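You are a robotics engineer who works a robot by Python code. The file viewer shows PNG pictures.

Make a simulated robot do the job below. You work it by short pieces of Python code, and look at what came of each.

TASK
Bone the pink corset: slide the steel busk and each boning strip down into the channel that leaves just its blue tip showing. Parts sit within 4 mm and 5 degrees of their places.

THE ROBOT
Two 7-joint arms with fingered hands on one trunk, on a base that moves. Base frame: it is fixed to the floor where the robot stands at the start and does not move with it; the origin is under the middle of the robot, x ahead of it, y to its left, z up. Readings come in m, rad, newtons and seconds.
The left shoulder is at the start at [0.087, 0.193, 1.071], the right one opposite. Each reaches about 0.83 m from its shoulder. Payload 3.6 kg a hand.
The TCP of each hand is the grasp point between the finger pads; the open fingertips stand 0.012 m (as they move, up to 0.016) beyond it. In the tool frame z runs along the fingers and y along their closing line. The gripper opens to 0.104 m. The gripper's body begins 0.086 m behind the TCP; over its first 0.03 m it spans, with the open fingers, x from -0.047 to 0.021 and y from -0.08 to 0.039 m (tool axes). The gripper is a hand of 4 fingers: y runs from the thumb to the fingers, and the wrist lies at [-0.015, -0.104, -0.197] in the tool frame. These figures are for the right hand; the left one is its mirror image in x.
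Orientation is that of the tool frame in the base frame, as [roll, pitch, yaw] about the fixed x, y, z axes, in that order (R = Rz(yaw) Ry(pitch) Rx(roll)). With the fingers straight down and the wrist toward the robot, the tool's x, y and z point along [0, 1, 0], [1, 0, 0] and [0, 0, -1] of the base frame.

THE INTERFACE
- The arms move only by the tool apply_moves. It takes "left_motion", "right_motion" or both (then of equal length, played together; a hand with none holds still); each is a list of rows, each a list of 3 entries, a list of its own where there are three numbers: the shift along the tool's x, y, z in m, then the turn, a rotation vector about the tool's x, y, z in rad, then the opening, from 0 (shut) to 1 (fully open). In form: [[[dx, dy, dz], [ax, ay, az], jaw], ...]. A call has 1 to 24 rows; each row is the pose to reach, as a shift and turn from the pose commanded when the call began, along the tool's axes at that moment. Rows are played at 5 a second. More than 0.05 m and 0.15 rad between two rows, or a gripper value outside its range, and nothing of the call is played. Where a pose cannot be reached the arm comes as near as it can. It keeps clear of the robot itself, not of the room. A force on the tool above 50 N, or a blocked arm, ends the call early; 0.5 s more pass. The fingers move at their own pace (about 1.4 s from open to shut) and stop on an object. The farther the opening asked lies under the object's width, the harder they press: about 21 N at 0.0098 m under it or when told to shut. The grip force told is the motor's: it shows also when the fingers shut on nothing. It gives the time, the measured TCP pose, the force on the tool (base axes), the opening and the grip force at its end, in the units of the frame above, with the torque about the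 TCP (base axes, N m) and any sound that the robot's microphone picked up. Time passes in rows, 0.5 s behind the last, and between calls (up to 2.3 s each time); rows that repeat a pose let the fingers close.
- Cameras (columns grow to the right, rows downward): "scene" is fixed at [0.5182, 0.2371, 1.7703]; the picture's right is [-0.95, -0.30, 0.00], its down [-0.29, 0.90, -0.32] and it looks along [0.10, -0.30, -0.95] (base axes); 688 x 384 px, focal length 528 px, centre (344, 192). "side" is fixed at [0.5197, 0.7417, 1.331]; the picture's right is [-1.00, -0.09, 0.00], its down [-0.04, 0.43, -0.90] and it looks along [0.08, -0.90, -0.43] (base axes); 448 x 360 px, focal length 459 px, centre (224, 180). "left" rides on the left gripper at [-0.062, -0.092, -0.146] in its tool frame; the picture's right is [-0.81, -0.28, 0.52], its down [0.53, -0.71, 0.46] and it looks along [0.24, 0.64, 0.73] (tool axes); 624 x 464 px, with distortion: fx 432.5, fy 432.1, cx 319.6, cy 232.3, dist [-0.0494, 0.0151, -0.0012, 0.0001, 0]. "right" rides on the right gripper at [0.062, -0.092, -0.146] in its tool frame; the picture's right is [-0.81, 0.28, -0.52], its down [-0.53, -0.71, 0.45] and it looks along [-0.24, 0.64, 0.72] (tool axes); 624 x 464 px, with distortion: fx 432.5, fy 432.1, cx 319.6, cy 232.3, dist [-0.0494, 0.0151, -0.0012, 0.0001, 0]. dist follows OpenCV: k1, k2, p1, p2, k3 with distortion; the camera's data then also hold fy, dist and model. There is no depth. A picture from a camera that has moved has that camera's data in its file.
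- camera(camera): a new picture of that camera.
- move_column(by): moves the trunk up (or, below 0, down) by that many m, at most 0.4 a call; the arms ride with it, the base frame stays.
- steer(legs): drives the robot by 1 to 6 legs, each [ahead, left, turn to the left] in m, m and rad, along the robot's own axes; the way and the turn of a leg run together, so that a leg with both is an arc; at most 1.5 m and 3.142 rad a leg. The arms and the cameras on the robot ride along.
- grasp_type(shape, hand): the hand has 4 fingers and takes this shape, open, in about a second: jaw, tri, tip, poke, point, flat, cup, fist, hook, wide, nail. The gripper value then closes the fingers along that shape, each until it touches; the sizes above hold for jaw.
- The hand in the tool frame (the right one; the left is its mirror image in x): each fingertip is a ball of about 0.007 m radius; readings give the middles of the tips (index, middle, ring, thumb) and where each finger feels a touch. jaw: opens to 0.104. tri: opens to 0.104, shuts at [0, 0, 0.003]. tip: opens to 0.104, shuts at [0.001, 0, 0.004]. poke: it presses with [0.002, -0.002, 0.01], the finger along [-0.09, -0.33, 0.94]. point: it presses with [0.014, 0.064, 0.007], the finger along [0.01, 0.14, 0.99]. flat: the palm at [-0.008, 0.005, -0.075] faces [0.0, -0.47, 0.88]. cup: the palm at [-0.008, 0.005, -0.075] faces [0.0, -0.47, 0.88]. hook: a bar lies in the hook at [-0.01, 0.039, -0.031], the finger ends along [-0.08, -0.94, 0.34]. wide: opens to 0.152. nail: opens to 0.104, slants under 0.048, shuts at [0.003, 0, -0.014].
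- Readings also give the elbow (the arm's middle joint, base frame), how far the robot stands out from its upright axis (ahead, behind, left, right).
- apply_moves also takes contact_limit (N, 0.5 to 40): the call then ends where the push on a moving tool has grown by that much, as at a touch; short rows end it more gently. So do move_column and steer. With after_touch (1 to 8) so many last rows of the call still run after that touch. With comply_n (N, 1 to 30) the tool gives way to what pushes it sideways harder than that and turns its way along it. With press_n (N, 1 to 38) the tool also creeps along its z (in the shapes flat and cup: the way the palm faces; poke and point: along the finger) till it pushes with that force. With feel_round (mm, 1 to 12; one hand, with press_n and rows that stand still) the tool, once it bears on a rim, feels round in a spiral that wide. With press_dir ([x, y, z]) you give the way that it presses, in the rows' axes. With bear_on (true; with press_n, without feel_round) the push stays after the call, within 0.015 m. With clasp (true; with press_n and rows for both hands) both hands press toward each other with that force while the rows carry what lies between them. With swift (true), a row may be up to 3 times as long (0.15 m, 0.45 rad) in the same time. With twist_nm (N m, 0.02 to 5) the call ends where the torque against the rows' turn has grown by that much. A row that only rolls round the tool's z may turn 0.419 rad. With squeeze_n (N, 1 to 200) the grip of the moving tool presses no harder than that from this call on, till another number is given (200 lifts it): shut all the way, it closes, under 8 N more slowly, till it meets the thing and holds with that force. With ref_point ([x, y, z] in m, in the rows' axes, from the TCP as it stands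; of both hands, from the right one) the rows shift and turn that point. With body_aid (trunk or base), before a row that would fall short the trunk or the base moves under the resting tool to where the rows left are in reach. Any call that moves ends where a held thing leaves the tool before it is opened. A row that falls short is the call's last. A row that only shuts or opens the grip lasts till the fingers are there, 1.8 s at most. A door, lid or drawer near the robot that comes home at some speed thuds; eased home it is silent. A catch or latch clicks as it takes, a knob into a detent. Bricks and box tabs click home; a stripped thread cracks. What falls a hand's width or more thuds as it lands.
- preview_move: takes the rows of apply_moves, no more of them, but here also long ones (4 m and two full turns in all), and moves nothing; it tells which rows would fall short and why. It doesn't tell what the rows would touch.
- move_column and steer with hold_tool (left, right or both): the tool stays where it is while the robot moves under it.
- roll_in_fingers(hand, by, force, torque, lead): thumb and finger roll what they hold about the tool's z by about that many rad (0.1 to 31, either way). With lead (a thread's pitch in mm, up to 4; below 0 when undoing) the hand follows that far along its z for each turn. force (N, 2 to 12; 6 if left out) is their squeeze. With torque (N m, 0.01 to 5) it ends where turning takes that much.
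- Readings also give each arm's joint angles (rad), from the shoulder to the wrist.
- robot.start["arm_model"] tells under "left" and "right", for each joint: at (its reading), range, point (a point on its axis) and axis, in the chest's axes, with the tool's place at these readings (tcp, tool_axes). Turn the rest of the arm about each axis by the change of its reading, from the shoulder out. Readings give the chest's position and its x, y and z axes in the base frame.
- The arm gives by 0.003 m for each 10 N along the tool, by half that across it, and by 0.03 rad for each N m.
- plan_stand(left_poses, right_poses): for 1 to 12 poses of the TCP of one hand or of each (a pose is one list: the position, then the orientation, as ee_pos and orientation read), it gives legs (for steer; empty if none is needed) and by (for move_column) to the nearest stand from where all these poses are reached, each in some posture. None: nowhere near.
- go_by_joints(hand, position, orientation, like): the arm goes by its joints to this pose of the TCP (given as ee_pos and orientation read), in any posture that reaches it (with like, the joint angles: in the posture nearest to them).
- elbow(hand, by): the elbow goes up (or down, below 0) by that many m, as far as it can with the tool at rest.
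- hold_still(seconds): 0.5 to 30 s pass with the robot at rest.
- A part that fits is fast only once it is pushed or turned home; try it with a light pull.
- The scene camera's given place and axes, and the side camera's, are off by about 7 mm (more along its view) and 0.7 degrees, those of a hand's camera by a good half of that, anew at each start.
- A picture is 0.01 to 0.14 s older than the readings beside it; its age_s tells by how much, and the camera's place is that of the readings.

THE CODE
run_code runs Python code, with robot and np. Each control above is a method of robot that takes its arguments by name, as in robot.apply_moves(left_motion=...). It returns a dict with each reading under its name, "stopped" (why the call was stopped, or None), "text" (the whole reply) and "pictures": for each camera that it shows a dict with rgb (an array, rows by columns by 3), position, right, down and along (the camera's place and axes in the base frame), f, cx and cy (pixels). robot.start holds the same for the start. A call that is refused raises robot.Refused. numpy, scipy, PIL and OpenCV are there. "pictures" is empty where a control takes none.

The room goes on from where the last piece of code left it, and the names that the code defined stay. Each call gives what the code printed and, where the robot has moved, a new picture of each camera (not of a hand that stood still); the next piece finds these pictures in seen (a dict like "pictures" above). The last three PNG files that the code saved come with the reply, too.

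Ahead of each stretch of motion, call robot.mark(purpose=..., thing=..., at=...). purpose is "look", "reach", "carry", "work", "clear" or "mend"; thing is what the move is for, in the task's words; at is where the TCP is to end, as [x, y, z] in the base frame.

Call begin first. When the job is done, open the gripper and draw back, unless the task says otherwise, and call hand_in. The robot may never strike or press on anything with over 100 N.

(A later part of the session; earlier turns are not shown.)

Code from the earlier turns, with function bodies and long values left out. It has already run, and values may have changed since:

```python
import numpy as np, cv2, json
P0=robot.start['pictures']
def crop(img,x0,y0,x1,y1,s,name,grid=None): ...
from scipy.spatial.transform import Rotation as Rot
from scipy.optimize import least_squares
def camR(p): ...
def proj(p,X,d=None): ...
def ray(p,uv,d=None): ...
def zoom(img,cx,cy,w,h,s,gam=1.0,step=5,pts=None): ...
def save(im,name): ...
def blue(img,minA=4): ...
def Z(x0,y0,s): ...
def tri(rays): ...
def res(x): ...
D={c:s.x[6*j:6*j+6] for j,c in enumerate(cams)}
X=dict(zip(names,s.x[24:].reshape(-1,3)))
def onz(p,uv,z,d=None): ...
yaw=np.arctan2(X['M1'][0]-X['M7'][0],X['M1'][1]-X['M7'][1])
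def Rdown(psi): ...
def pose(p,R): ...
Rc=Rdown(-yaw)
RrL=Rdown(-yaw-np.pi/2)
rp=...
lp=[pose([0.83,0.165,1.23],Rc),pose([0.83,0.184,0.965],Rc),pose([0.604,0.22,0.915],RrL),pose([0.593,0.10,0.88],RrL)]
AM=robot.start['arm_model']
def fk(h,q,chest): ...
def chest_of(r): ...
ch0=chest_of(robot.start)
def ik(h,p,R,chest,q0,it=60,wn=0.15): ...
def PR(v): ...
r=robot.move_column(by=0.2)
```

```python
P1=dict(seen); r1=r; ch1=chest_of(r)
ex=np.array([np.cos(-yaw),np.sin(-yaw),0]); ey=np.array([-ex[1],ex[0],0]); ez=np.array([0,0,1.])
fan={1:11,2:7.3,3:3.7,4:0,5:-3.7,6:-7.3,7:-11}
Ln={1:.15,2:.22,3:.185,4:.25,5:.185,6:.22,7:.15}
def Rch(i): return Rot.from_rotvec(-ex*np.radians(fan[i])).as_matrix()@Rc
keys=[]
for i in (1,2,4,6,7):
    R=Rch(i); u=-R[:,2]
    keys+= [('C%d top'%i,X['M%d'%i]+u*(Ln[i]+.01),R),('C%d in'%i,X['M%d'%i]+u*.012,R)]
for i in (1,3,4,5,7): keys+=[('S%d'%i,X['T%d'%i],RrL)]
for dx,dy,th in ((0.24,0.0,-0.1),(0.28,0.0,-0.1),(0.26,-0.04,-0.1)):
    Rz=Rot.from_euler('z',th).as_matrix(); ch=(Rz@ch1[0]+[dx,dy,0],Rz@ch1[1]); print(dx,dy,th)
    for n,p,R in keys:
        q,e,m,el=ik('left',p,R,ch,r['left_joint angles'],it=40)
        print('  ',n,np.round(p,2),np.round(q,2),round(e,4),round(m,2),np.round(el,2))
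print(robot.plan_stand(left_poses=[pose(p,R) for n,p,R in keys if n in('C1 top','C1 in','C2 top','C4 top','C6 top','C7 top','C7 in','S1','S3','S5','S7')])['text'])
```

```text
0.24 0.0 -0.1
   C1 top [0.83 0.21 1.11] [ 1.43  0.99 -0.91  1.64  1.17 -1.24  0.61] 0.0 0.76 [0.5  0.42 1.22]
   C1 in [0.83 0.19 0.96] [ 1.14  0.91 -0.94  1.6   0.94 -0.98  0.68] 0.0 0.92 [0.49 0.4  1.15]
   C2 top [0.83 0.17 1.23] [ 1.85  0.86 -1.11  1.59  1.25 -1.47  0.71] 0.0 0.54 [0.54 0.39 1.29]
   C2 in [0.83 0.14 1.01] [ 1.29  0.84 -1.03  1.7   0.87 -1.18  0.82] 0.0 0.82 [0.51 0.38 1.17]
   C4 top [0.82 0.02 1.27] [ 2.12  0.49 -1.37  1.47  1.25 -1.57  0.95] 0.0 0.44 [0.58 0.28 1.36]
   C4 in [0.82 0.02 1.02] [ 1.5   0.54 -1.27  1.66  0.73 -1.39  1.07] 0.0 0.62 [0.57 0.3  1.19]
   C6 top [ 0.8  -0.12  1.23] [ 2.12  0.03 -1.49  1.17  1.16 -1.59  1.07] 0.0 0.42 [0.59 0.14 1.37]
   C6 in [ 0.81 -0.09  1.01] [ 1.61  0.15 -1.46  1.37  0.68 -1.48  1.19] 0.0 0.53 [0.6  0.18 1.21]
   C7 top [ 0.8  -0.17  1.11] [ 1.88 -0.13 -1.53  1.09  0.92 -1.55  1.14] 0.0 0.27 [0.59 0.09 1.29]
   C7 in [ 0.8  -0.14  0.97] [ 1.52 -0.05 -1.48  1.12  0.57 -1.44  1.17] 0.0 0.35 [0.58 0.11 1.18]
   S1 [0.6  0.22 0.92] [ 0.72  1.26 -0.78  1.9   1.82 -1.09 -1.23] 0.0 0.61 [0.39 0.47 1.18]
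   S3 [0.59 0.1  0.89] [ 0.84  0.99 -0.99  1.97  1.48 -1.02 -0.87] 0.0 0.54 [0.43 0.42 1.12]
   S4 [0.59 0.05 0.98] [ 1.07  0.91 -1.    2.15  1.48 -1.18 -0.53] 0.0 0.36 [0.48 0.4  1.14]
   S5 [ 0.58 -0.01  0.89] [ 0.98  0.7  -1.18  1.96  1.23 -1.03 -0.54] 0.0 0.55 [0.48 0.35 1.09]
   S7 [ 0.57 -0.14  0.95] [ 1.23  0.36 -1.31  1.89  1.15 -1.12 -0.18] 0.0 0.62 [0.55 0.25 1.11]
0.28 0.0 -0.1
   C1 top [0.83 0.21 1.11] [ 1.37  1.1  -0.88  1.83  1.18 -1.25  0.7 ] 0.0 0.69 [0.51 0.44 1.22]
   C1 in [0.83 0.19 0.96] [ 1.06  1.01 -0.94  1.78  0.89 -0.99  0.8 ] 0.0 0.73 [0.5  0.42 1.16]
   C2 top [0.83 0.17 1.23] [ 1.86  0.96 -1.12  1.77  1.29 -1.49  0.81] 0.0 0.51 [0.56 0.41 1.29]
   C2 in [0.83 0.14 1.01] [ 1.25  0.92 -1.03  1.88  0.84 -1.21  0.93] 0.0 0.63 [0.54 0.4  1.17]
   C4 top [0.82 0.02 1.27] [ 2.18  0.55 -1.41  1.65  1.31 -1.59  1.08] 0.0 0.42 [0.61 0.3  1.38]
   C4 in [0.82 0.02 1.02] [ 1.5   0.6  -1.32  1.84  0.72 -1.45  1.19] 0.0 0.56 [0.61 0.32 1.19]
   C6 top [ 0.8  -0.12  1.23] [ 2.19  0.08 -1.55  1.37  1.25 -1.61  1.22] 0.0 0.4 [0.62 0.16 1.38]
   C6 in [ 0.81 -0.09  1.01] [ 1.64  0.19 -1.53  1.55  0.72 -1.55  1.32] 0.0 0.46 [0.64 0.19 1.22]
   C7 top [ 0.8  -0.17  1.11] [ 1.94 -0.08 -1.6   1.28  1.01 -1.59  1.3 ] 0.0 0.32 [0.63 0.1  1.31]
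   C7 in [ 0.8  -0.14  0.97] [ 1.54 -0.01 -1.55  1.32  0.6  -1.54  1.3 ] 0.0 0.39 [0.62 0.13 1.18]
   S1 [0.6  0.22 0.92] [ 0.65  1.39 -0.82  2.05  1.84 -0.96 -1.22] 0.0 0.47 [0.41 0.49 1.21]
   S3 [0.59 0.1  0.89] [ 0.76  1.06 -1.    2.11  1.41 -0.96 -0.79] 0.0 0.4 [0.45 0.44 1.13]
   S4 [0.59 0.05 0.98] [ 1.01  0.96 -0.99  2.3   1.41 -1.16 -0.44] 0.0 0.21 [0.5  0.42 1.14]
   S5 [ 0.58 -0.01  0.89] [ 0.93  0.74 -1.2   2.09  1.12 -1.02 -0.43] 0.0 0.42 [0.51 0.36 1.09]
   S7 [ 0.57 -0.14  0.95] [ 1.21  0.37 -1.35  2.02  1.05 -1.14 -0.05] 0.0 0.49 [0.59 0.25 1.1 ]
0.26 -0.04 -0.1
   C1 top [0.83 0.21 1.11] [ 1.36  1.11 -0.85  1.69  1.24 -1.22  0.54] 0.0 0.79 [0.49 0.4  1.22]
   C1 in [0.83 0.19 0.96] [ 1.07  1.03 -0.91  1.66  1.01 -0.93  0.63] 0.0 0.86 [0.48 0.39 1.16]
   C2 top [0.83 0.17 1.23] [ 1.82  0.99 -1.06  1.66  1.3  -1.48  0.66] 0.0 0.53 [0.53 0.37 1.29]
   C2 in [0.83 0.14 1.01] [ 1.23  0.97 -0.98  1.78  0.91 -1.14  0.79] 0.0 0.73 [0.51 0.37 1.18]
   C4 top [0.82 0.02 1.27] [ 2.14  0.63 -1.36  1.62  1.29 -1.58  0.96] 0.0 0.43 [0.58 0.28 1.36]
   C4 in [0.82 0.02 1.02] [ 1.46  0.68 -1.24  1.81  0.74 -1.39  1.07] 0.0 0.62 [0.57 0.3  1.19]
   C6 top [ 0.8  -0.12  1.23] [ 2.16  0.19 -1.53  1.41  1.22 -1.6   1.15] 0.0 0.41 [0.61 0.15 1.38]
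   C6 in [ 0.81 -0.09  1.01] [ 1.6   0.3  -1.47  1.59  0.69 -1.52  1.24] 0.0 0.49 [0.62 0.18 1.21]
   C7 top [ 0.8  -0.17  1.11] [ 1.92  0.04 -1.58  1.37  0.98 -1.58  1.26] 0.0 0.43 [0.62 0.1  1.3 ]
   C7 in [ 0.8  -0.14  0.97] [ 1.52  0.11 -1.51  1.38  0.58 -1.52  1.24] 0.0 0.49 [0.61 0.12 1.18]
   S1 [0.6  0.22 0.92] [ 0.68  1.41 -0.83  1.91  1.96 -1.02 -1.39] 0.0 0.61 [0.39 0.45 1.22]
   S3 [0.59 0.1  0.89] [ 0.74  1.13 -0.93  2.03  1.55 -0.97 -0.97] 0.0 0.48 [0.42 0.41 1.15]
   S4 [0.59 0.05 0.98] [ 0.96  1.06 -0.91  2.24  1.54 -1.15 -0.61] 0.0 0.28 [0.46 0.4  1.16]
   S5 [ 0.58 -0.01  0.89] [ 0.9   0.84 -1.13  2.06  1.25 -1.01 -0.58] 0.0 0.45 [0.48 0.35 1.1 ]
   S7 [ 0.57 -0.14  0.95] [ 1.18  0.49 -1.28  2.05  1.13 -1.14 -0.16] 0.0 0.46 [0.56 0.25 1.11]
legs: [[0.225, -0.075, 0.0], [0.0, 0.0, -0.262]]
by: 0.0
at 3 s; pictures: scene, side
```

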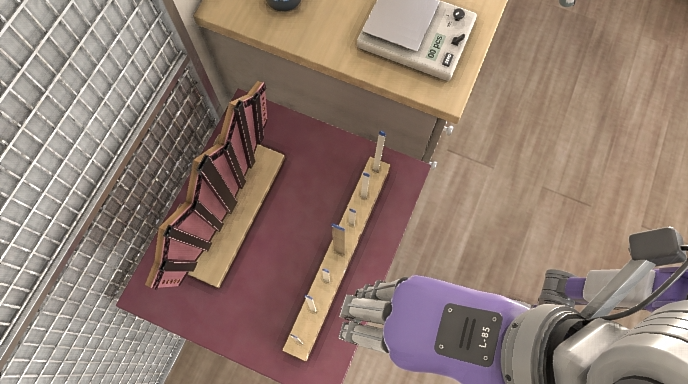

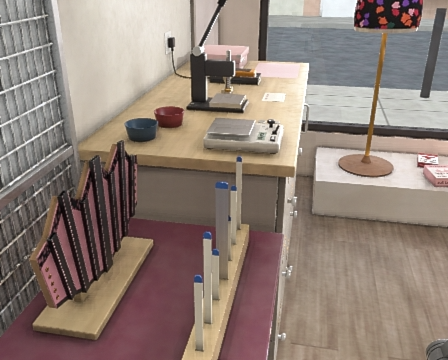

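```python
robot.mark(purpose='reach',thing='steel busk',at=[0.588,0.048,0.975])
r=robot.steer(legs=[[0.24,-0.02,-0.10]]); print(r['text'])
```

```text
time: 5.5
left_ee_pos: [0.7134, 0.1071, 1.3065]
left_orientation: [-3.14, 0.001, 1.47]
left_wrist_force: [0.2, 0.0, 0.3]
left_moment: [0.02, -0.02, -0.01]
left_width: 0.1037
left_grip_force: 0.0
left_shape: jaw
left_fingertips: [[-0.0062, 0.0585, 0.0034], [0.0113, 0.0594, 0.0037], [0.0281, 0.06, 0.0003], [0.0002, -0.059, 0.0019]]
left_joint angles: [1.868, 0.761, -0.792, 1.911, 1.241, -1.995, 0.906]
left_elbow: [0.5498, 0.3328, 1.3041]
right_ee_pos: [0.6858, -0.2413, 1.3353]
right_orientation: [3.141, 0.002, 1.473]
right_wrist_force: [0.3, 0.2, -1.2]
right_moment: [0.0, -0.02, 0.0]
right_width: 0.1038
right_grip_force: 0.0
right_shape: jaw
right_fingertips: [[0.0054, 0.0585, 0.0029], [-0.0112, 0.0588, 0.0038], [-0.0282, 0.0588, 0.0007], [-0.0003, -0.0592, 0.0024]]
right_joint angles: [2.096, 0.744, -1.028, 1.806, -1.794, 1.894, -2.196]
right_elbow: [0.4673, -0.4414, 1.3555]
trunk travel left (down, up): [-0.499, 0.037]
robot x, y, heading: [0.2375, -0.0313, -0.097]
stands out: [0.543, 0.26, 0.471, 0.462]
chest position: [0.2515, -0.0331, 1.2814]
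chest axes: [[0.9596, -0.0962, -0.2642], [0.0998, 0.995, 0.0], [0.2629, -0.0263, 0.9645]]
at 5 s; pictures: scene, right, left, side
```

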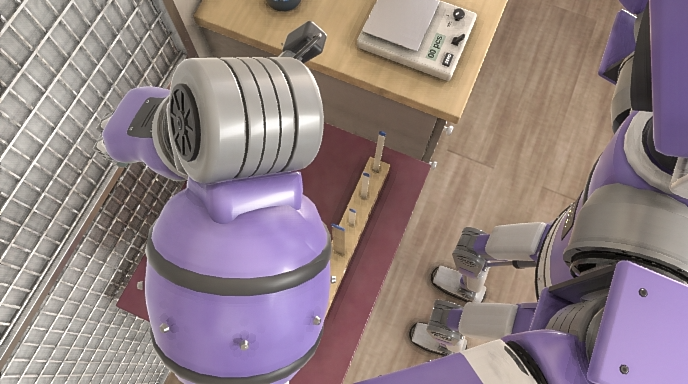

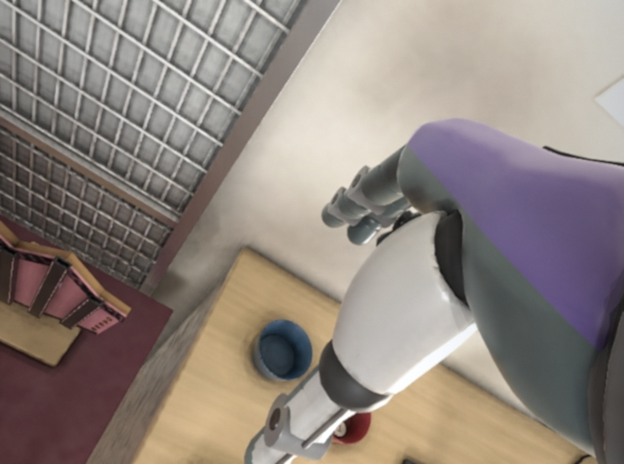

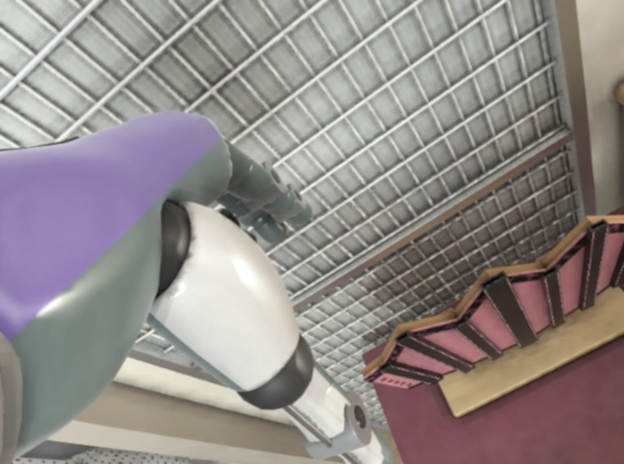

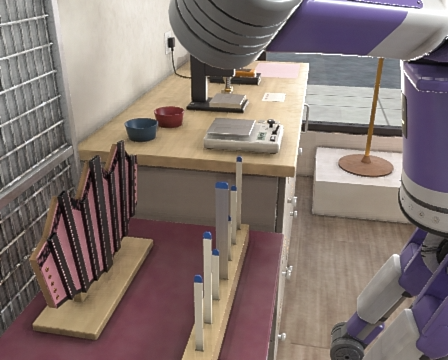

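```python
P2=dict(seen); r2=r; ch2=chest_of(r)
print('press top',tri([ray(P1['side'],(199,52),D['side']),ray(P1['right'],(535,420),D['right'])]))
print('blue bowl',tri([ray(P1['side'],(141,124),D['side']),ray(P2['right'],(282,350),D['right'])]))
print('scale',tri([ray(P1['side'],(232,127),D['side']),ray(P1['scene'],(402,19),D['scene'])]))
def ee(r,h): return np.array(r[h+'_ee_pos']),Rot.from_euler('xyz',r[h+'_orientation']).as_matrix()
CT={}
for h in ('left','right'):
    p,R=ee(r,h); CT[h]=(R.T@(P2[h]['position']-p),R.T@camR(P2[h])); print(CT[h])
def handcam(h,p,R):
    c=dict(P2[h]); Rk=R@CT[h][1]; c.update(position=p+R@CT[h][0],right=Rk[:,0],down=Rk[:,1],along=Rk[:,2]); return c
def handpts(h,p,R):
    s=1 if h=='right' else -1
    T=np.array([[0.02,0.07,0.01],[-0.04,0.07,0.01],[0,-0.068,0.01],[0.024,0.06,-0.07],[-0.047,0.06,-0.07],[0.024,-0.05,-0.09],[-0.047,-0.03,-0.12],[0.085,-0.1,-0.16],[0.07,-0.08,-0.13],[-0.015,-0.104,-0.197],[0.04,-0.11,-0.21],[-0.07,-0.11,-0.21]])*[s,1,1]
    return p+T@R.T
Lsw=[]
for i,ts in ((7,np.linspace(.012,.17,6)),(6,np.linspace(.012,.24,6))):
    for t in ts: Lsw.append(handpts('left',X['M%d'%i]-Rch(i)[:,2]*t,Rch(i)))
for t in np.linspace(0,1,6):
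    Lsw.append(handpts('left',(1-t)*(X['T7']+[0,0,.07])+t*(X['M6']-Rch(6)[:,2]*.24),Rdown(-yaw-(1-t)*np.pi/2)))
Lsw.append(handpts('left',X['T7'],RrL)); Lsw=np.concatenate(Lsw)
Ms=np.array([X['M%d'%i] for i in range(1,8)])
rng=np.random.default_rng(0); best=[]
pR,RR0=ee(r,'right')
for k in range(60000):
    p=np.array([rng.uniform(.6,.85),rng.uniform(-.42,-.25),rng.uniform(1.03,1.2)])
    rv=rng.normal(0,.6,3); R=Rot.from_rotvec(rv).as_matrix()@RR0
    c=handcam('right',p,R)
    if np.min((Ms-c['position'])@c['along'])<0.1: continue
    uv=proj(c,np.r_[Ms,Ms+[0,0,.08],Ms-[0,0,.1]])
    if uv[:,0].min()<25 or uv[:,0].max()>285 or uv[:,1].min()<25 or uv[:,1].max()>380: continue
    hp=handpts('right',p,R)
    if hp[:,2].min()<1.02: continue
    cl=np.min(np.linalg.norm(hp[:,None]-Lsw[None],axis=2))
    if cl<0.075: continue
    dist=np.linalg.norm(Ms-c['position'],axis=1).mean()
    best.append((dist+0.03*np.linalg.norm(rv),dist,cl,p,R,rv,c['position']))
best.sort(key=lambda b:b[0]); print(len(best))
for b in best[:14]:
    q,e,m,el=ik('right',b[3],b[4],ch2,r['right_joint angles'],it=40)
    print(np.round(b[1:3],3),'p',b[3],'rv',b[5],'cam',b[6],np.round(q,2),round(e,3),round(m,2),np.round(el,2))
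```

```text
press top [ 0.7107 -0.6942  1.0531]
blue bowl [ 0.8451 -0.3899  0.9334]
scale [ 0.6038 -0.3811  0.9378]
(array([-0.0622, -0.092 , -0.1476]), array([[-0.811 ,  0.5321,  0.2432],
       [-0.2753, -0.7139,  0.6439],
       [ 0.5162,  0.4552,  0.7255]]))
(array([ 0.061 , -0.0899, -0.1467]), array([[-0.8117, -0.5309, -0.2436],
       [ 0.2743, -0.7146,  0.6436],
       [-0.5157,  0.4556,  0.7256]]))
228
[0.519 0.09 ] p [ 0.7365 -0.314   1.0987] rv [0.7461 0.2723 0.3587] cam [ 0.6989 -0.3902  1.2603] [ 1.29  0.83 -0.66  1.2  -1.35  1.49 -3.  ] 0.016 0.0 [ 0.43 -0.46  1.18]
[0.524 0.088] p [ 0.7412 -0.321   1.1047] rv [ 0.4978 -0.2341  0.643 ] cam [ 0.6242 -0.3908  1.2262] [ 0.93  0.79 -0.19  1.51 -1.52  1.31 -3.  ] 0.135 0.0 [ 0.39 -0.46  1.12]
[0.518 0.083] p [ 0.8318 -0.3381  1.0537] rv [ 0.6331 -0.0645  0.9434] cam [ 0.7596 -0.4481  1.1802] [ 1.55  0.48 -0.66  0.33 -1.32  1.6  -3.  ] 0.351 0.0 [ 0.52 -0.38  1.22]
[0.524 0.079] p [ 0.7534 -0.3144  1.1036] rv [0.5296 0.0087 0.8409] cam [ 0.6788 -0.4007  1.2461] [ 1.29  0.66 -0.43  1.07 -1.49  1.61 -3.  ] 0.194 0.0 [ 0.46 -0.43  1.17]
[0.536 0.08 ] p [ 0.7079 -0.3147  1.1001] rv [ 0.8166 -0.1097  0.3251] cam [ 0.6103 -0.3974  1.2303] [ 0.74  0.89 -0.14  1.64 -1.4   1.19 -3.  ] 0.011 0.0 [ 0.34 -0.48  1.11]
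[0.539 0.081] p [ 0.8127 -0.3377  1.109 ] rv [0.7036 0.1417 0.6652] cam [ 0.7601 -0.4301  1.2573] [ 1.7   0.46 -0.75  0.23 -1.39  1.65 -3.  ] 0.248 0.0 [ 0.53 -0.38  1.26]
[0.54  0.093] p [ 0.7867 -0.3473  1.0941] rv [ 0.5826 -0.1336  0.7841] cam [ 0.6929 -0.4398  1.2204] [ 1.39  0.61 -0.41  0.72 -1.47  1.56 -3.  ] 0.267 0.0 [ 0.48 -0.42  1.19]
[0.53  0.087] p [ 0.8223 -0.3441  1.0687] rv [ 0.2042 -0.5853  1.3568] cam [ 0.707  -0.4685  1.1362] [ 1.58  0.48 -0.5   0.26 -1.34  1.62 -3.  ] 0.578 0.0 [ 0.52 -0.38  1.23]
[0.547 0.115] p [ 0.7826 -0.3578  1.0822] rv [0.7914 0.1687 0.504 ] cam [ 0.7324 -0.4511  1.2309] [ 1.61  0.54 -0.7   0.27 -1.39  1.64 -3.  ] 0.216 0.0 [ 0.51 -0.4   1.23]
[0.548 0.097] p [ 0.8416 -0.3499  1.1113] rv [0.681  0.1256 0.7099] cam [ 0.787  -0.4428  1.2587] [ 1.79  0.39 -0.82  0.03 -1.39  1.69 -3.  ] 0.292 0.0 [ 0.54 -0.36  1.28]
[0.558 0.076] p [ 0.742  -0.3132  1.1822] rv [0.5173 0.0696 0.4824] cam [ 0.6652 -0.3658  1.3392] [ 1.46  0.91 -0.71  1.4  -1.4   1.43 -3.  ] 0.018 0.0 [ 0.43 -0.48  1.22]
[0.547 0.088] p [ 0.8451 -0.3294  1.1208] rv [0.8977 0.3007 0.5194] cam [ 0.821  -0.4364  1.2668] [ 1.67  0.48 -0.79  0.33 -1.3   1.71 -2.94] 0.176 0.06 [ 0.52 -0.38  1.25]
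[0.552 0.09 ] p [ 0.6985 -0.3435  1.0659] rv [ 0.8206 -0.0502  0.4439] cam [ 0.6131 -0.4373  1.1972] [ 0.77  0.7   0.05  1.42 -1.5   1.51 -3.  ] 0.083 0.0 [ 0.37 -0.44  1.08]
[0.557 0.092] p [ 0.7288 -0.3454  1.1289] rv [ 0.5101 -0.0883  0.5828] cam [ 0.6299 -0.4087  1.2687] [ 1.06  0.85 -0.26  1.45 -1.51  1.45 -3.  ] 0.098 0.0 [ 0.4  -0.47  1.15]
at 5 s; pictures: none, as the robot has not moved
```

```python
q0=np.array(r['right_joint angles']); rg=np.array(AM['right']['range'])
def cost(q,w=0.03):
    p,R,pts,ax=fk('right',q,ch2); c=handcam('right',p,R)
    uv=proj(c,np.r_[Ms,Ms+[0,0,.06],Ms-[0,0,.08]]); hp=handpts('right',p,R)
    cl=np.linalg.norm(hp[:,None]-Lsw[None],axis=2).min(1)
    h=lambda x:np.maximum(x,0)
    return np.r_[np.linalg.norm(Ms-c['position'],axis=1).mean(),w*(q-q0),0.02*h(25-uv[:,0]),0.02*h(uv[:,0]-285),0.02*h(25-uv[:,1]),0.02*h(uv[:,1]-380),20*h(1.03-hp[:,2]),20*h(0.08-cl),20*h(1.12-pts[3,2])]
sols=[]
for k in range(6):
    qi=np.clip(q0+rng.normal(0,.3,7)*(k>0),rg[:,0]+.26,rg[:,1]-.26)
    s=least_squares(cost,qi,bounds=(rg[:,0]+.25,rg[:,1]-.25),max_nfev=150)
    p,R,pts,ax=fk('right',s.x,ch2); c=handcam('right',p,R)
    sols.append((p,R,s.x))
    print(round(s.cost,4),np.round(s.x,2),'p',p,'rv',Rot.from_matrix(R@RR0.T).as_rotvec(),'cam',c['position'],'el',pts[3]); print('    ',np.round(proj(c,Ms)).tolist(),np.round(np.linalg.norm(Ms-c['position'],axis=1),2))
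```

```text
0.1376 [ 0.99  0.77 -0.24  1.47 -1.55  1.54 -2.75] p [ 0.7115 -0.3031  1.1007] rv [0.8495 0.2421 0.175 ] cam [ 0.6685 -0.384   1.2586] el [ 0.4008 -0.4556  1.1229]
     [[76.0, 185.0], [66.0, 166.0], [118.0, 197.0], [113.0, 177.0], [176.0, 217.0], [194.0, 206.0], [253.0, 246.0]] [0.67 0.6  0.57 0.5  0.48 0.41 0.41]
1.3541 [ 2.27  0.39 -1.19  1.24 -1.59  1.69 -2.52] p [ 0.7475 -0.1294  1.3854] rv [0.1013 0.0871 0.3137] cam [ 0.6619 -0.102   1.5443] el [ 0.507  -0.3468  1.4119]
     [[34.0, 216.0], [56.0, 222.0], [90.0, 269.0], [122.0, 285.0], [150.0, 329.0], [189.0, 354.0], [208.0, 388.0]] [0.68 0.62 0.63 0.57 0.61 0.56 0.61]
0.2038 [ 1.96  1.19 -1.12  1.81 -1.33  1.28 -2.31] p [ 0.6838 -0.2843  1.302 ] rv [ 0.6078 -0.0096  0.0628] cam [ 0.5974 -0.3155  1.4597] el [ 0.3616 -0.5185  1.3061]
     [[47.0, 287.0], [55.0, 276.0], [103.0, 305.0], [120.0, 294.0], [169.0, 328.0], [201.0, 325.0], [241.0, 355.0]] [0.75 0.68 0.68 0.6  0.61 0.55 0.57]
218684.9914 [ 1.4  -0.04 -1.75  0.78 -2.39  1.53 -1.09] p [ 0.7823 -0.1513  0.8258] rv [-0.0996  0.0081 -1.0383] cam [ 0.8077 -0.0327  0.9623] el [ 0.5336 -0.2146  1.1403]
     [[692.0, 42.0], [546.0, 139.0], [687.0, 56.0], [348.0, 274.0], [-4623.0, -730.0], [5006.0, -2931.0], [608.0, 80.0]] [0.22 0.18 0.11 0.08 0.   0.07 0.11]
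0.8139 [ 2.06  0.07 -1.67  2.02 -2.32  1.75 -2.3 ] p [ 0.6743 -0.0045  1.1503] rv [-0.7967 -0.2233  0.7514] cam [0.5114 0.0533 1.2091] el [ 0.5569 -0.2498  1.342 ]
     [[175.0, 18.0], [220.0, 69.0], [173.0, 141.0], [221.0, 210.0], [165.0, 269.0], [202.0, 345.0], [153.0, 386.0]] [0.43 0.39 0.4  0.36 0.4  0.39 0.43]
0.2156 [ 2.22  1.25 -1.15  2.2  -1.17  1.6  -2.12] p [ 0.5345 -0.2465  1.29  ] rv [0.3127 0.1954 0.1578] cam [ 0.4763 -0.2386  1.4628] el [ 0.333  -0.5239  1.3327]
     [[97.0, 74.0], [115.0, 62.0], [154.0, 105.0], [182.0, 96.0], [217.0, 142.0], [256.0, 144.0], [280.0, 182.0]] [0.75 0.69 0.69 0.62 0.64 0.59 0.61]
at 5 s; pictures: none, as the robot has not moved
```

```python
from scipy.spatial.transform import Slerp
def rows_from(p0,R0,ps,Rs,js):
    return [[list(map(float,R0.T@(p-p0))),list(map(float,Rot.from_matrix(R0.T@R).as_rotvec())),float(np.clip(j,0,1))] for p,R,j in zip(ps,Rs,js)]
def smooth(t): return t*t*(3-2*t)
def ease(n,a=0.25,start=True,end=True):
    t=(np.arange(n)+.5)/n; v=np.ones(n)
    if start: v=np.minimum(v,t/a)
    if end: v=np.minimum(v,(1-t)/a)
    return np.cumsum(v)/v.sum()
def bez(P,t):
    P=[np.array(p,float) for p in P]
    while len(P)>1: P=[(1-t)*a+t*b for a,b in zip(P[:-1],P[1:])]
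    return P[0]
def path(P,R0,R1,j0,j1,n,rot=(0,1),jr=(0,1)):
    ts=ease(n); sl=Slerp([0,1],Rot.from_matrix([R0,R1]))
    f=lambda t,ab:float(np.clip((t-ab[0])/(ab[1]-ab[0]),0,1))
    return [bez(P,t) for t in ts],[sl(f(t,rot)).as_matrix() for t in ts],[j0+(j1-j0)*f(t,jr) for t in ts]
def chk(rows):
    a=np.array([[0,0,0]]+[x[0] for x in rows]); Rr=Rot.from_rotvec([[0,0,0]]+[x[1] for x in rows])
    return np.linalg.norm(np.diff(a,axis=0),axis=1).max().round(4),(Rr[:-1].inv()*Rr[1:]).magnitude().max().round(3)
def show(r,h='left'):
    print('t',r['time'],'stopped',r['stopped'])
    for k in r:
        if k.startswith(h+'_') or 'sound' in k or 'touch' in k: print('  ',k,r[k])
robot.mark(purpose='reach',thing='steel busk',at=[0.588,0.048,0.975])
r=robot.grasp_type(shape='tri',hand='left'); print(r['text'])
pL,RL=ee(r,'left'); pR,RR0=ee(r,'right')
pv,Rv,qv=sols[0]
n=16
pre=X['T4']+[0,0,0.045]
mL=rows_from(pL,RL,*path([pL,pre+[0.02,0.01,0.14],pre],RL,RrL,1,0.36,n))
mR=rows_from(pR,RR0,*path([pR,pR+[0,-0.06,-0.08],pv],RR0,Rv,1,1,n))
print(chk(mL),chk(mR))
print(robot.preview_move(left_motion=mL,right_motion=mR)['text'])
```

```text
time: 6.3
left_ee_pos: [0.7148, 0.1065, 1.306]
left_orientation: [-3.14, 0.001, 1.47]
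left_wrist_force: [0.2, -0.2, 0.3]
left_moment: [-0.02, -0.03, -0.01]
left_width: 0.1022
left_grip_force: 0.0
left_shape: tri
left_fingertips: [[-0.0079, 0.0581, 0.0028], [0.0088, 0.0589, 0.004], [0.0261, -0.0059, -0.0517], [0.0, -0.0604, 0.0022]]
left_joint angles: [1.868, 0.761, -0.792, 1.911, 1.239, -1.995, 0.906]
left_elbow: [0.5518, 0.3322, 1.3031]
right_ee_pos: [0.688, -0.2408, 1.336]
right_orientation: [3.141, 0.002, 1.473]
right_wrist_force: [-1.0, -0.2, -1.0]
right_moment: [-0.01, -0.01, -0.01]
right_width: 0.1038
right_grip_force: 0.1
right_shape: jaw
right_fingertips: [[0.0054, 0.0585, 0.0029], [-0.0112, 0.0588, 0.0038], [-0.0282, 0.0588, 0.0007], [-0.0003, -0.0592, 0.0024]]
right_joint angles: [2.096, 0.744, -1.026, 1.806, -1.794, 1.894, -2.196]
right_elbow: [0.4673, -0.4414, 1.3555]
trunk travel left (down, up): [-0.499, 0.037]
robot x, y, heading: [0.2377, -0.0313, -0.097]
stands out: [0.543, 0.26, 0.471, 0.462]
chest position: [0.2516, -0.0335, 1.2818]
chest axes: [[0.9595, -0.0962, -0.2648], [0.0998, 0.995, 0.0], [0.2635, -0.0264, 0.9643]]
(np.float64(0.0281), np.float64(0.131)) (np.float64(0.0236), np.float64(0.075))
every row is in reach
left fingertips at the last pose, as now bent (base frame): [[0.573, -0.009, 1.027], [0.59, -0.012, 1.026], [0.613, 0.052, 1.082], [0.593, 0.108, 1.028]]
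right fingertips at the last pose, as now bent (base frame): [[0.766, -0.287, 1.09], [0.766, -0.298, 1.077], [0.766, -0.312, 1.067], [0.653, -0.313, 1.111]]
at 6 s; pictures: scene, side
```

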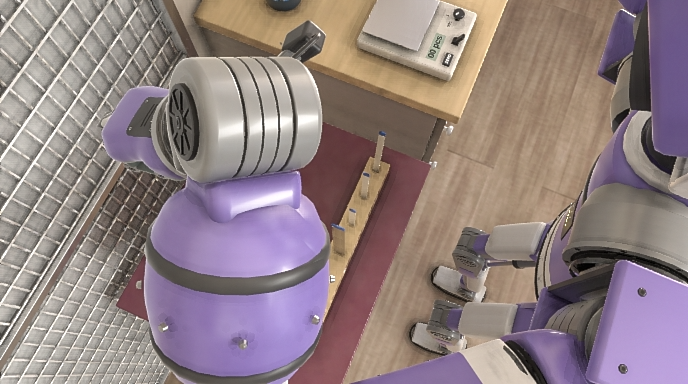

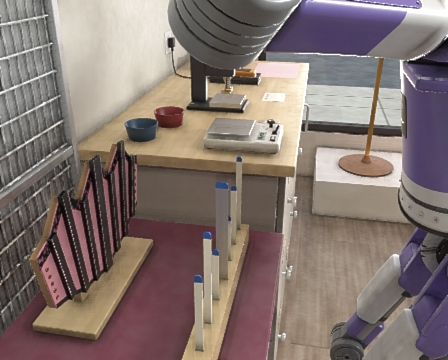

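```python
robot.mark(purpose='reach',thing='steel busk',at=[float(v) for v in pre])
r=robot.apply_moves(left_motion=mL,right_motion=mR); print(r['text'])
cmd=(pre.copy(),RrL.copy())
```

```text
time: 10.1
left_ee_pos: [0.5864, 0.0492, 1.0303]
left_orientation: [3.142, -0.002, -0.093]
left_wrist_force: [0.9, 0.2, 0.2]
left_moment: [0.0, 0.01, -0.01]
left_width: 0.0364
left_grip_force: 0.1
left_shape: tri
left_fingertips: [[-0.0083, 0.0257, 0.0042], [0.0086, 0.0244, 0.0039], [0.0246, -0.0076, -0.0551], [0.0002, -0.0253, 0.003]]
left_joint angles: [1.25, 1.066, -1.056, 2.206, 1.667, -1.157, -0.56]
left_elbow: [0.4691, 0.3995, 1.1898]
right_ee_pos: [0.7072, -0.3036, 1.101]
right_orientation: [-2.817, -0.833, 1.512]
right_wrist_force: [0.0, 0.0, -0.6]
right_moment: [0.0, -0.01, -0.04]
right_width: 0.1038
right_grip_force: 0.1
right_shape: jaw
right_fingertips: [[0.0054, 0.0585, 0.0029], [-0.0112, 0.0588, 0.0038], [-0.0282, 0.0588, 0.0007], [-0.0003, -0.0592, 0.0024]]
right_joint angles: [1.33, 1.093, -0.969, 1.487, -1.101, 1.145, -2.845]
right_elbow: [0.3773, -0.5081, 1.2097]
left joints allow a turn about the tool's z of: [3.142, -0.698]
right joints allow a turn about the tool's z of: [2.094, -0.175]
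trunk travel left (down, up): [-0.499, 0.037]
robot x, y, heading: [0.2377, -0.0313, -0.097]
stands out: [0.581, 0.26, 0.525, 0.533]
chest position: [0.2536, -0.0342, 1.2809]
chest axes: [[0.959, -0.0962, -0.2666], [0.0998, 0.995, 0.0], [0.2652, -0.0266, 0.9638]]
at 10 s; pictures: scene, right, left, side
```

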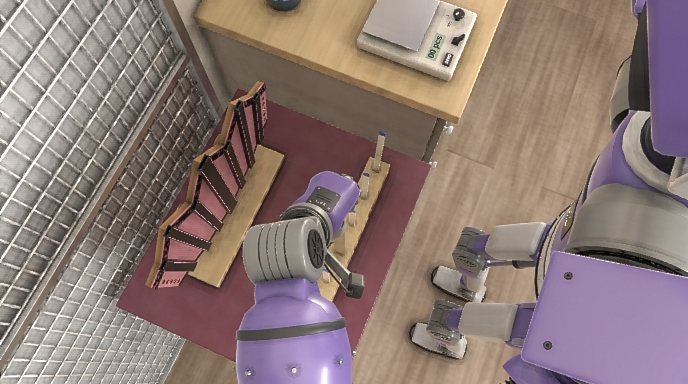

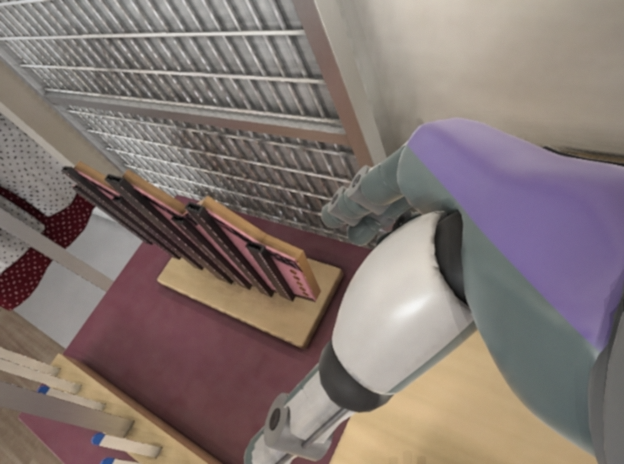

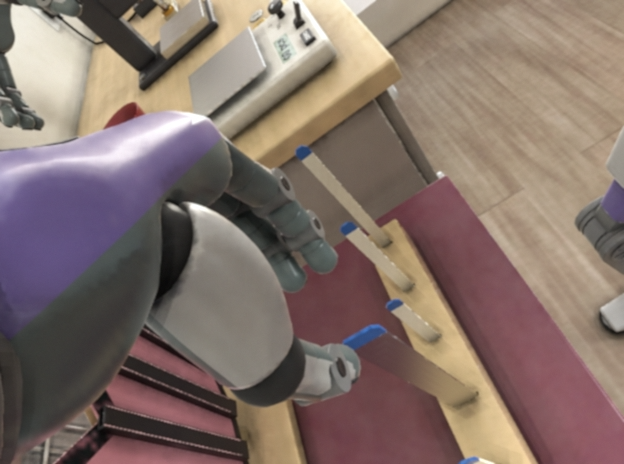

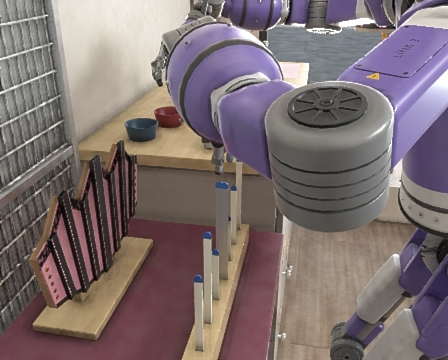

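```python
P3=dict(seen); r3=r
def tips(r,h='left'):
    p,R=ee(r,h); return p+np.array(r[h+'_fingertips'])@R.T
pts=np.array([X[n] for n in ['T3','T4','T5','T6','T7','B4','B5','B6','B7','rNR','rFR']])
save(zoom(P3['left']['rgb'],390,300,260,330,4,0.8,pts=proj(P3['left'],np.r_[pts,tips(r)],D['left'])),'a.png')
save(zoom(P3['side']['rgb'],225,200,70,130,8,0.8,pts=proj(P3['side'],np.r_[pts,tips(r)],D['side'])),'b.png')
save(zoom(P3['right']['rgb'],200,255,300,210,4.3,0.55,pts=proj(P3['right'],np.array([X[n] for n in X if n[0] in 'MEgs']),D['right'])),'c.png')
print(blue(P3['left']['rgb']),proj(P3['left'],pts[:5],D['left']))
```

```text
[(np.float64(302.2984157611455), np.float64(151.6966758065062), np.int32(146)), (np.float64(347.1065494299756), np.float64(227.43948714519743), np.int32(141)), (np.float64(393.0660606810124), np.float64(303.75371011625026), np.int32(112)), (np.float64(363.90728316274334), np.float64(335.4657565730442), np.int32(569)), (np.float64(467.796366374101), np.float64(460.36017276563723), np.int32(88))] [[465.1691 468.5945]
 [359.9775 345.8099]
 [391.3604 309.4094]
 [345.1039 233.2793]
 [300.17   156.8027]]
at 10 s; pictures: a.png, b.png, c.png
```

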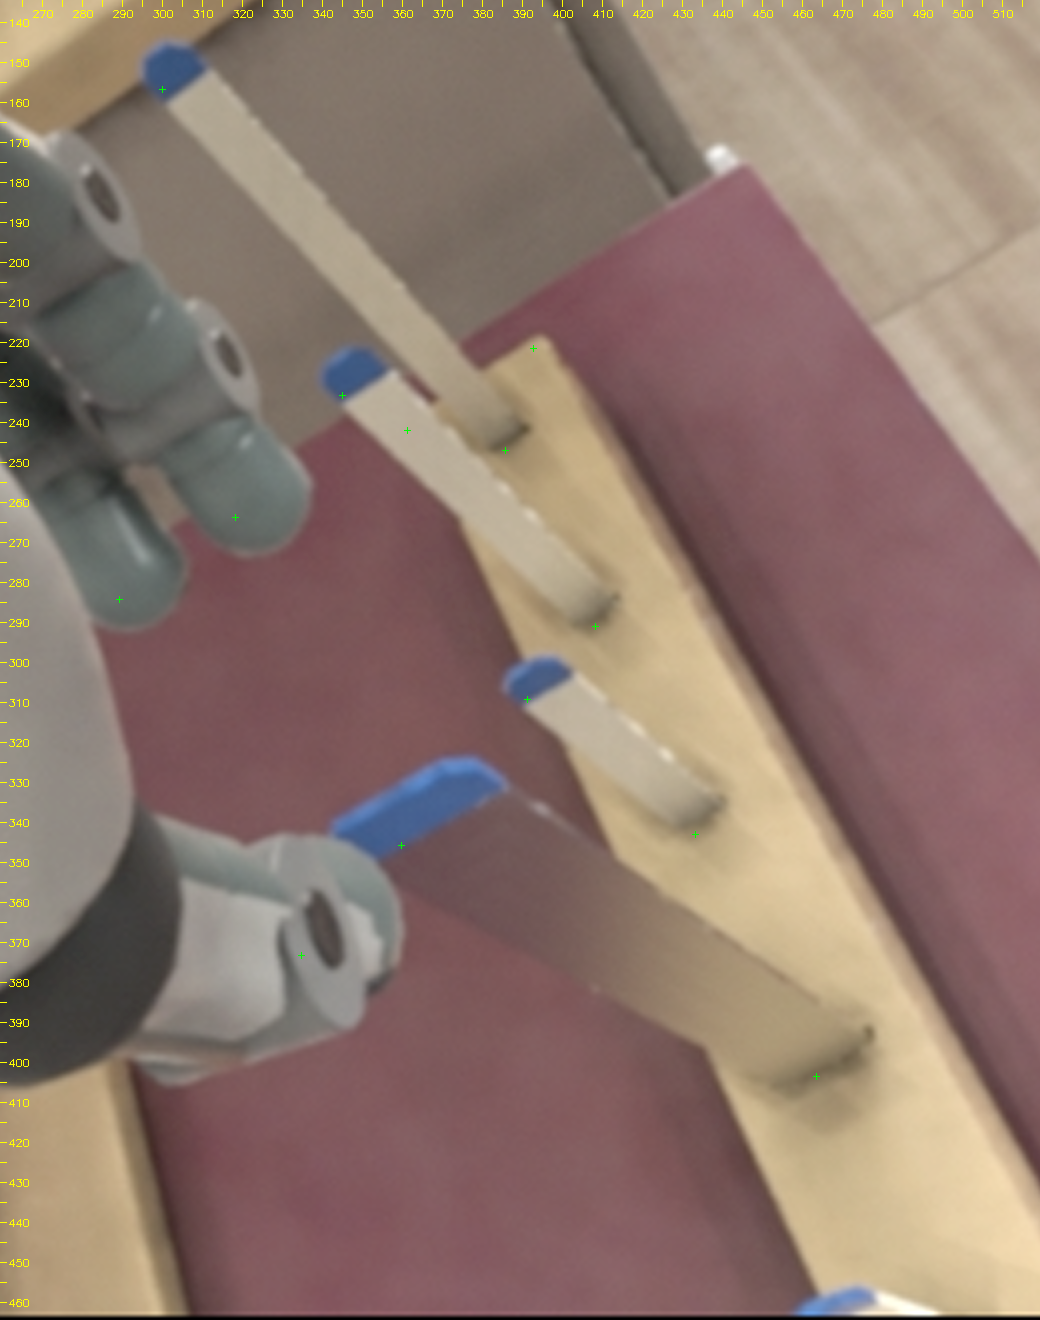

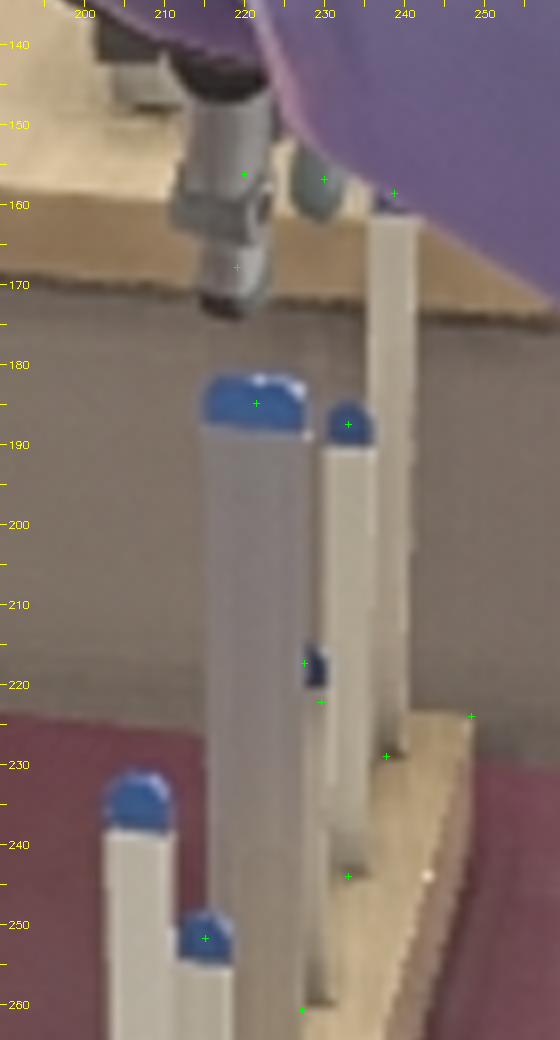

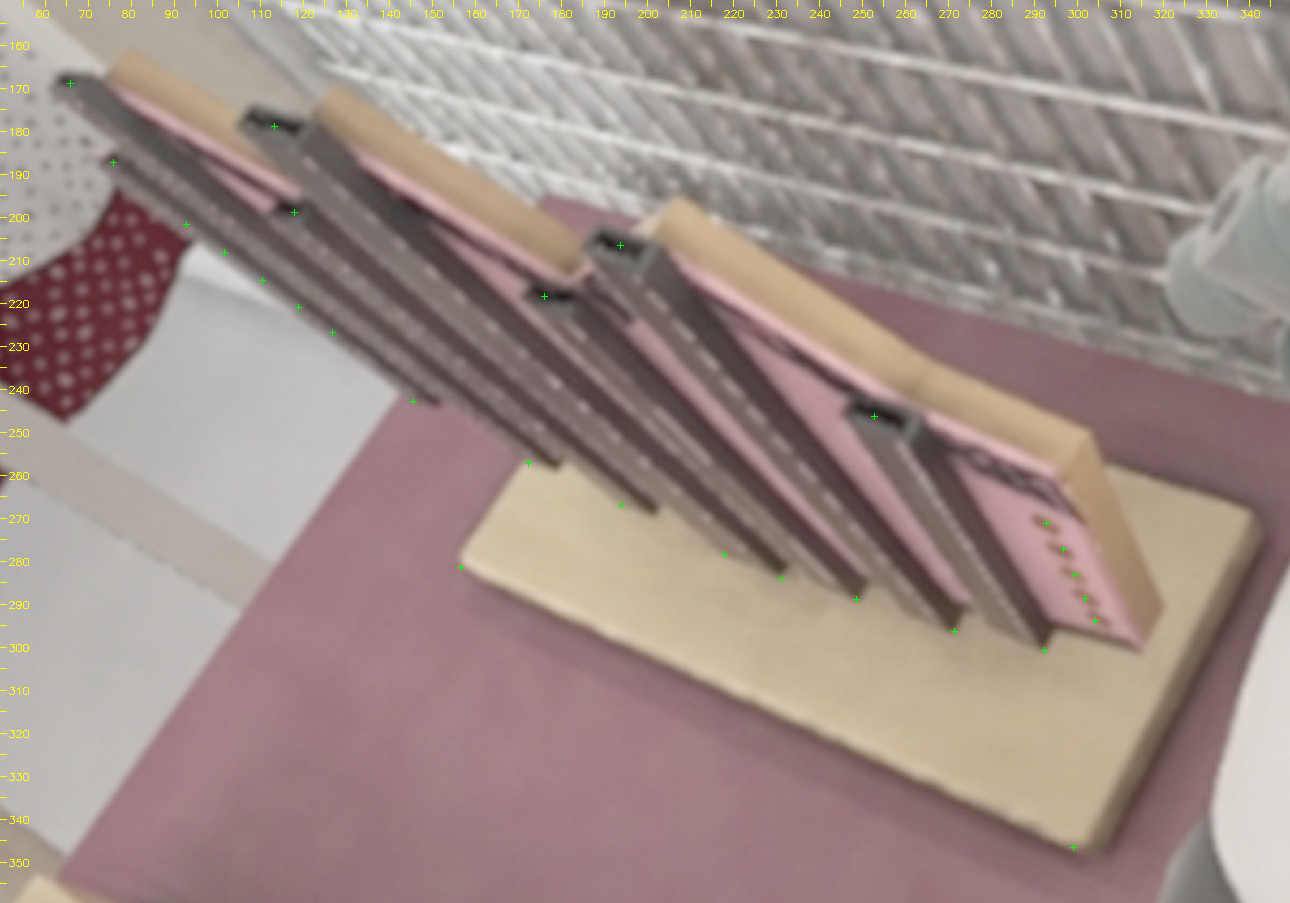

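```python
for k in ('left','right'): print(k,np.round(blue(P1[k]['rgb']),1).tolist(),np.round(proj(P1[k],[X['T%d'%i] for i in range(1,8)],D[k]),1).tolist())
save(zoom(P2['left']['rgb'],490,300,270,200,4.6,0.55),'a.png')
a=zoom(P0['right']['rgb'],350,215,80,80,6,0.7,pts=proj(P0['right'],tips(robot.start,'right')))
b=zoom(P0['left']['rgb'],285,215,80,80,6,0.7,pts=proj(P0['left'],tips(robot.start,'left')))
c=zoom(P0['side']['rgb'],265,145,40,40,12,0.7,pts=proj(P0['side'],tips(robot.start,'left'),D['side']))
d=zoom(P0['side']['rgb'],353,145,40,40,12,0.7,pts=proj(P0['side'],tips(robot.start,'left'),D['side']))
save(np.vstack([np.hstack([a,b]),np.hstack([c,d])]),'b.png')
```

```text
left [[541.3, 247.1, 72.0], [601.4, 258.9, 34.0]] [[416.6, 328.5], [451.9, 299.9], [509.1, 299.5], [539.5, 247.4], [598.8, 259.1], [650.2, 222.8], [719.1, 176.4]]
right [[25.3, 230.5, 124.0], [359.3, 253.7, 93.0], [66.8, 294.8, 24.0]] [[-109.9, 166.1], [-65.5, 182.1], [-14.8, 241.9], [24.1, 231.1], [66.2, 295.0], [110.1, 312.4], [162.2, 334.7]]
at 10 s; pictures: a.png, b.png
```

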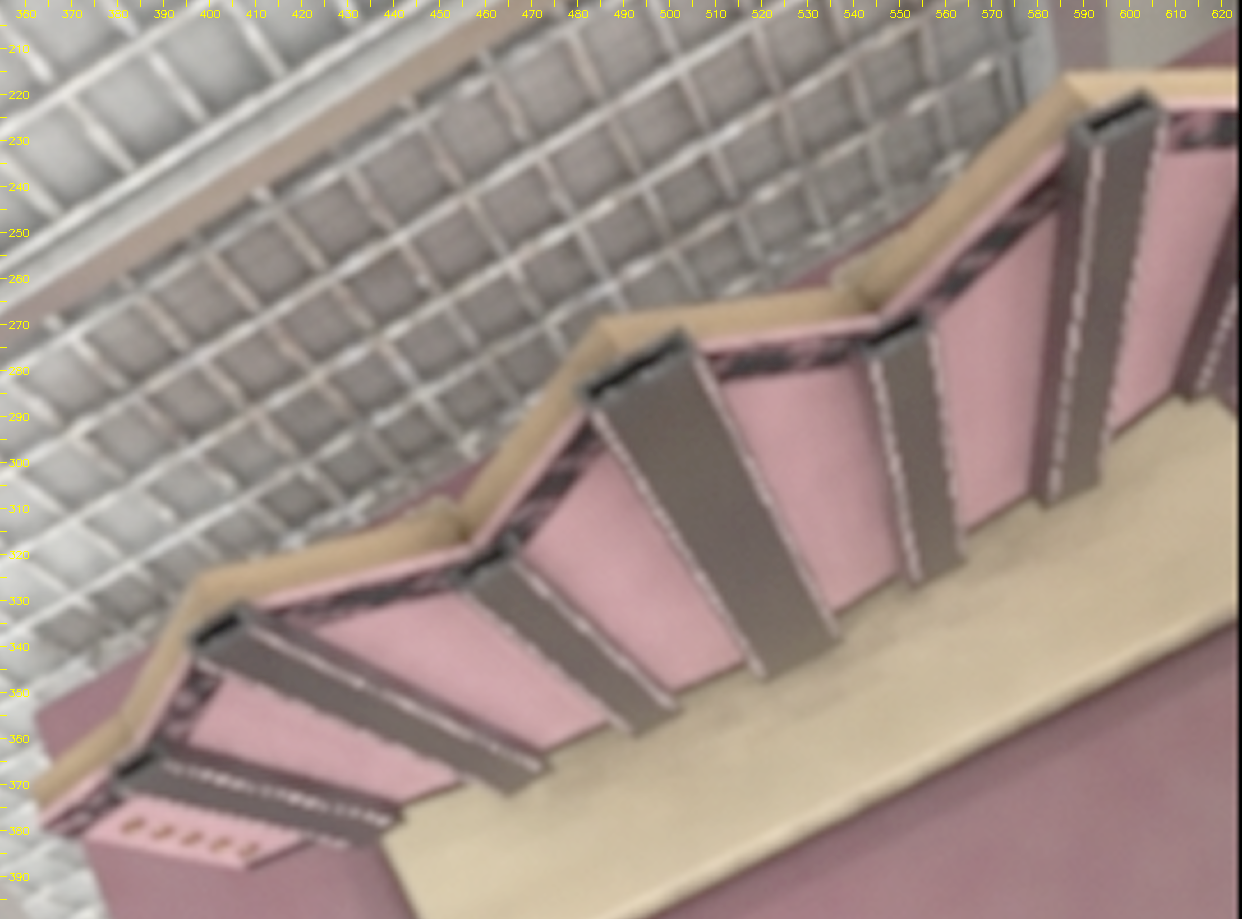

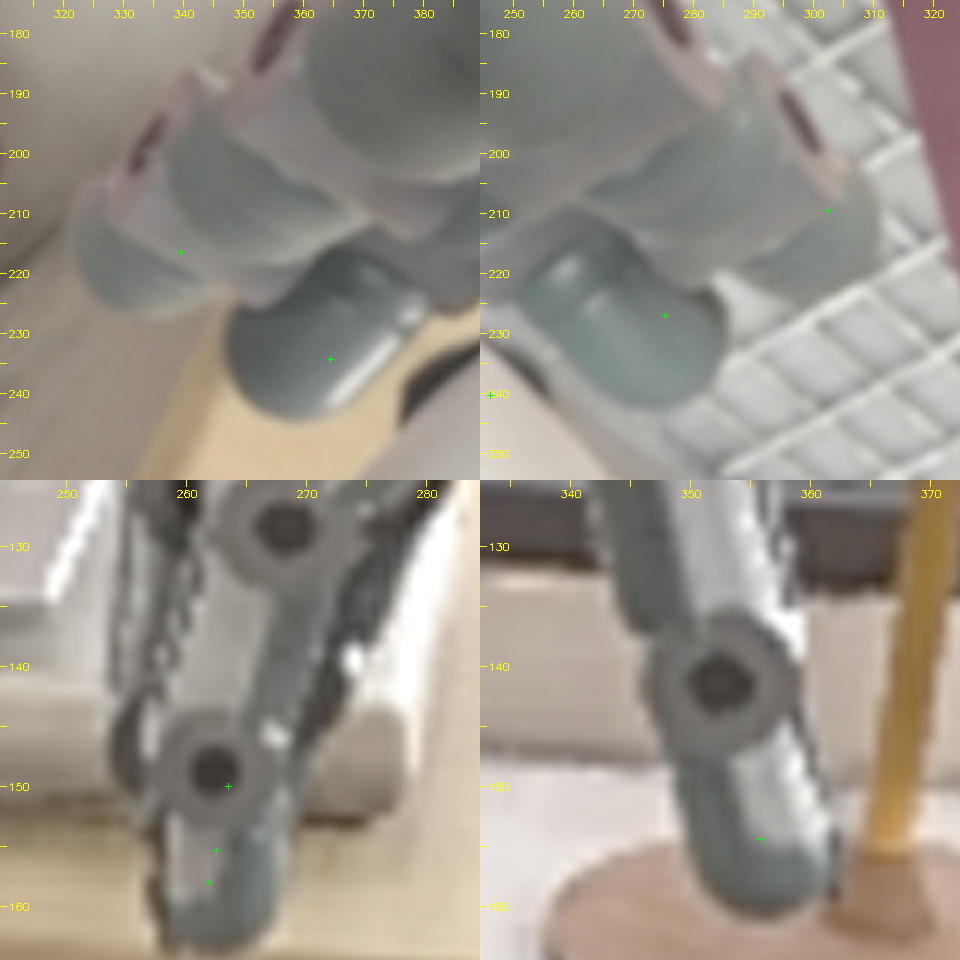

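```python
SN=[(robot.start,P0),(r1,P1),(r2,P2),(r3,P3)]
for h in ('left','right'):
    for rr,PP in SN:
        p,R=ee(rr,h); pf,Rf,_,_=fk(h,rr[h+'_joint angles'],chest_of(rr))
        print(h,R.T@(PP[h]['position']-p),Rot.from_matrix(R.T@camR(PP[h])).as_rotvec(),'| fk',Rf.T@(PP[h]['position']-pf),Rot.from_matrix(Rf.T@camR(PP[h])).as_rotvec())
```

```text
left [-0.0601 -0.0933 -0.1455] [-0.5816 -0.8431 -2.4864] | fk [-0.0605 -0.0923 -0.145 ] [-0.5828 -0.8446 -2.4853]
left [-0.0627 -0.0918 -0.1458] [-0.5845 -0.8403 -2.489 ] | fk [-0.0622 -0.0913 -0.1457] [-0.582  -0.8412 -2.4865]
left [-0.0622 -0.092  -0.1476] [-0.5813 -0.8413 -2.4879] | fk [-0.0617 -0.0916 -0.1475] [-0.5834 -0.8404 -2.4879]
left [-0.0627 -0.0926 -0.1464] [-0.5818 -0.8445 -2.4869] | fk [-0.0638 -0.0937 -0.1471] [-0.5803 -0.8438 -2.4879]
right [ 0.0625 -0.0905 -0.1464] [-0.5823  0.8407  2.4859] | fk [ 0.0622 -0.0909 -0.1456] [-0.582   0.8434  2.4865]
right [ 0.0613 -0.0904 -0.1465] [-0.584   0.8433  2.4874] | fk [ 0.0611 -0.0895 -0.1465] [-0.5839  0.8417  2.487 ]
right [ 0.061  -0.0899 -0.1467] [-0.5813  0.8414  2.4894] | fk [ 0.0609 -0.0908 -0.1473] [-0.5815  0.8436  2.4884]
right [ 0.0604 -0.0885 -0.1467] [-0.5819  0.8416  2.4867] | fk [ 0.0624 -0.0922 -0.146 ] [-0.5829  0.8413  2.4842]
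at 10 s; pictures: none, as the robot has not moved
```

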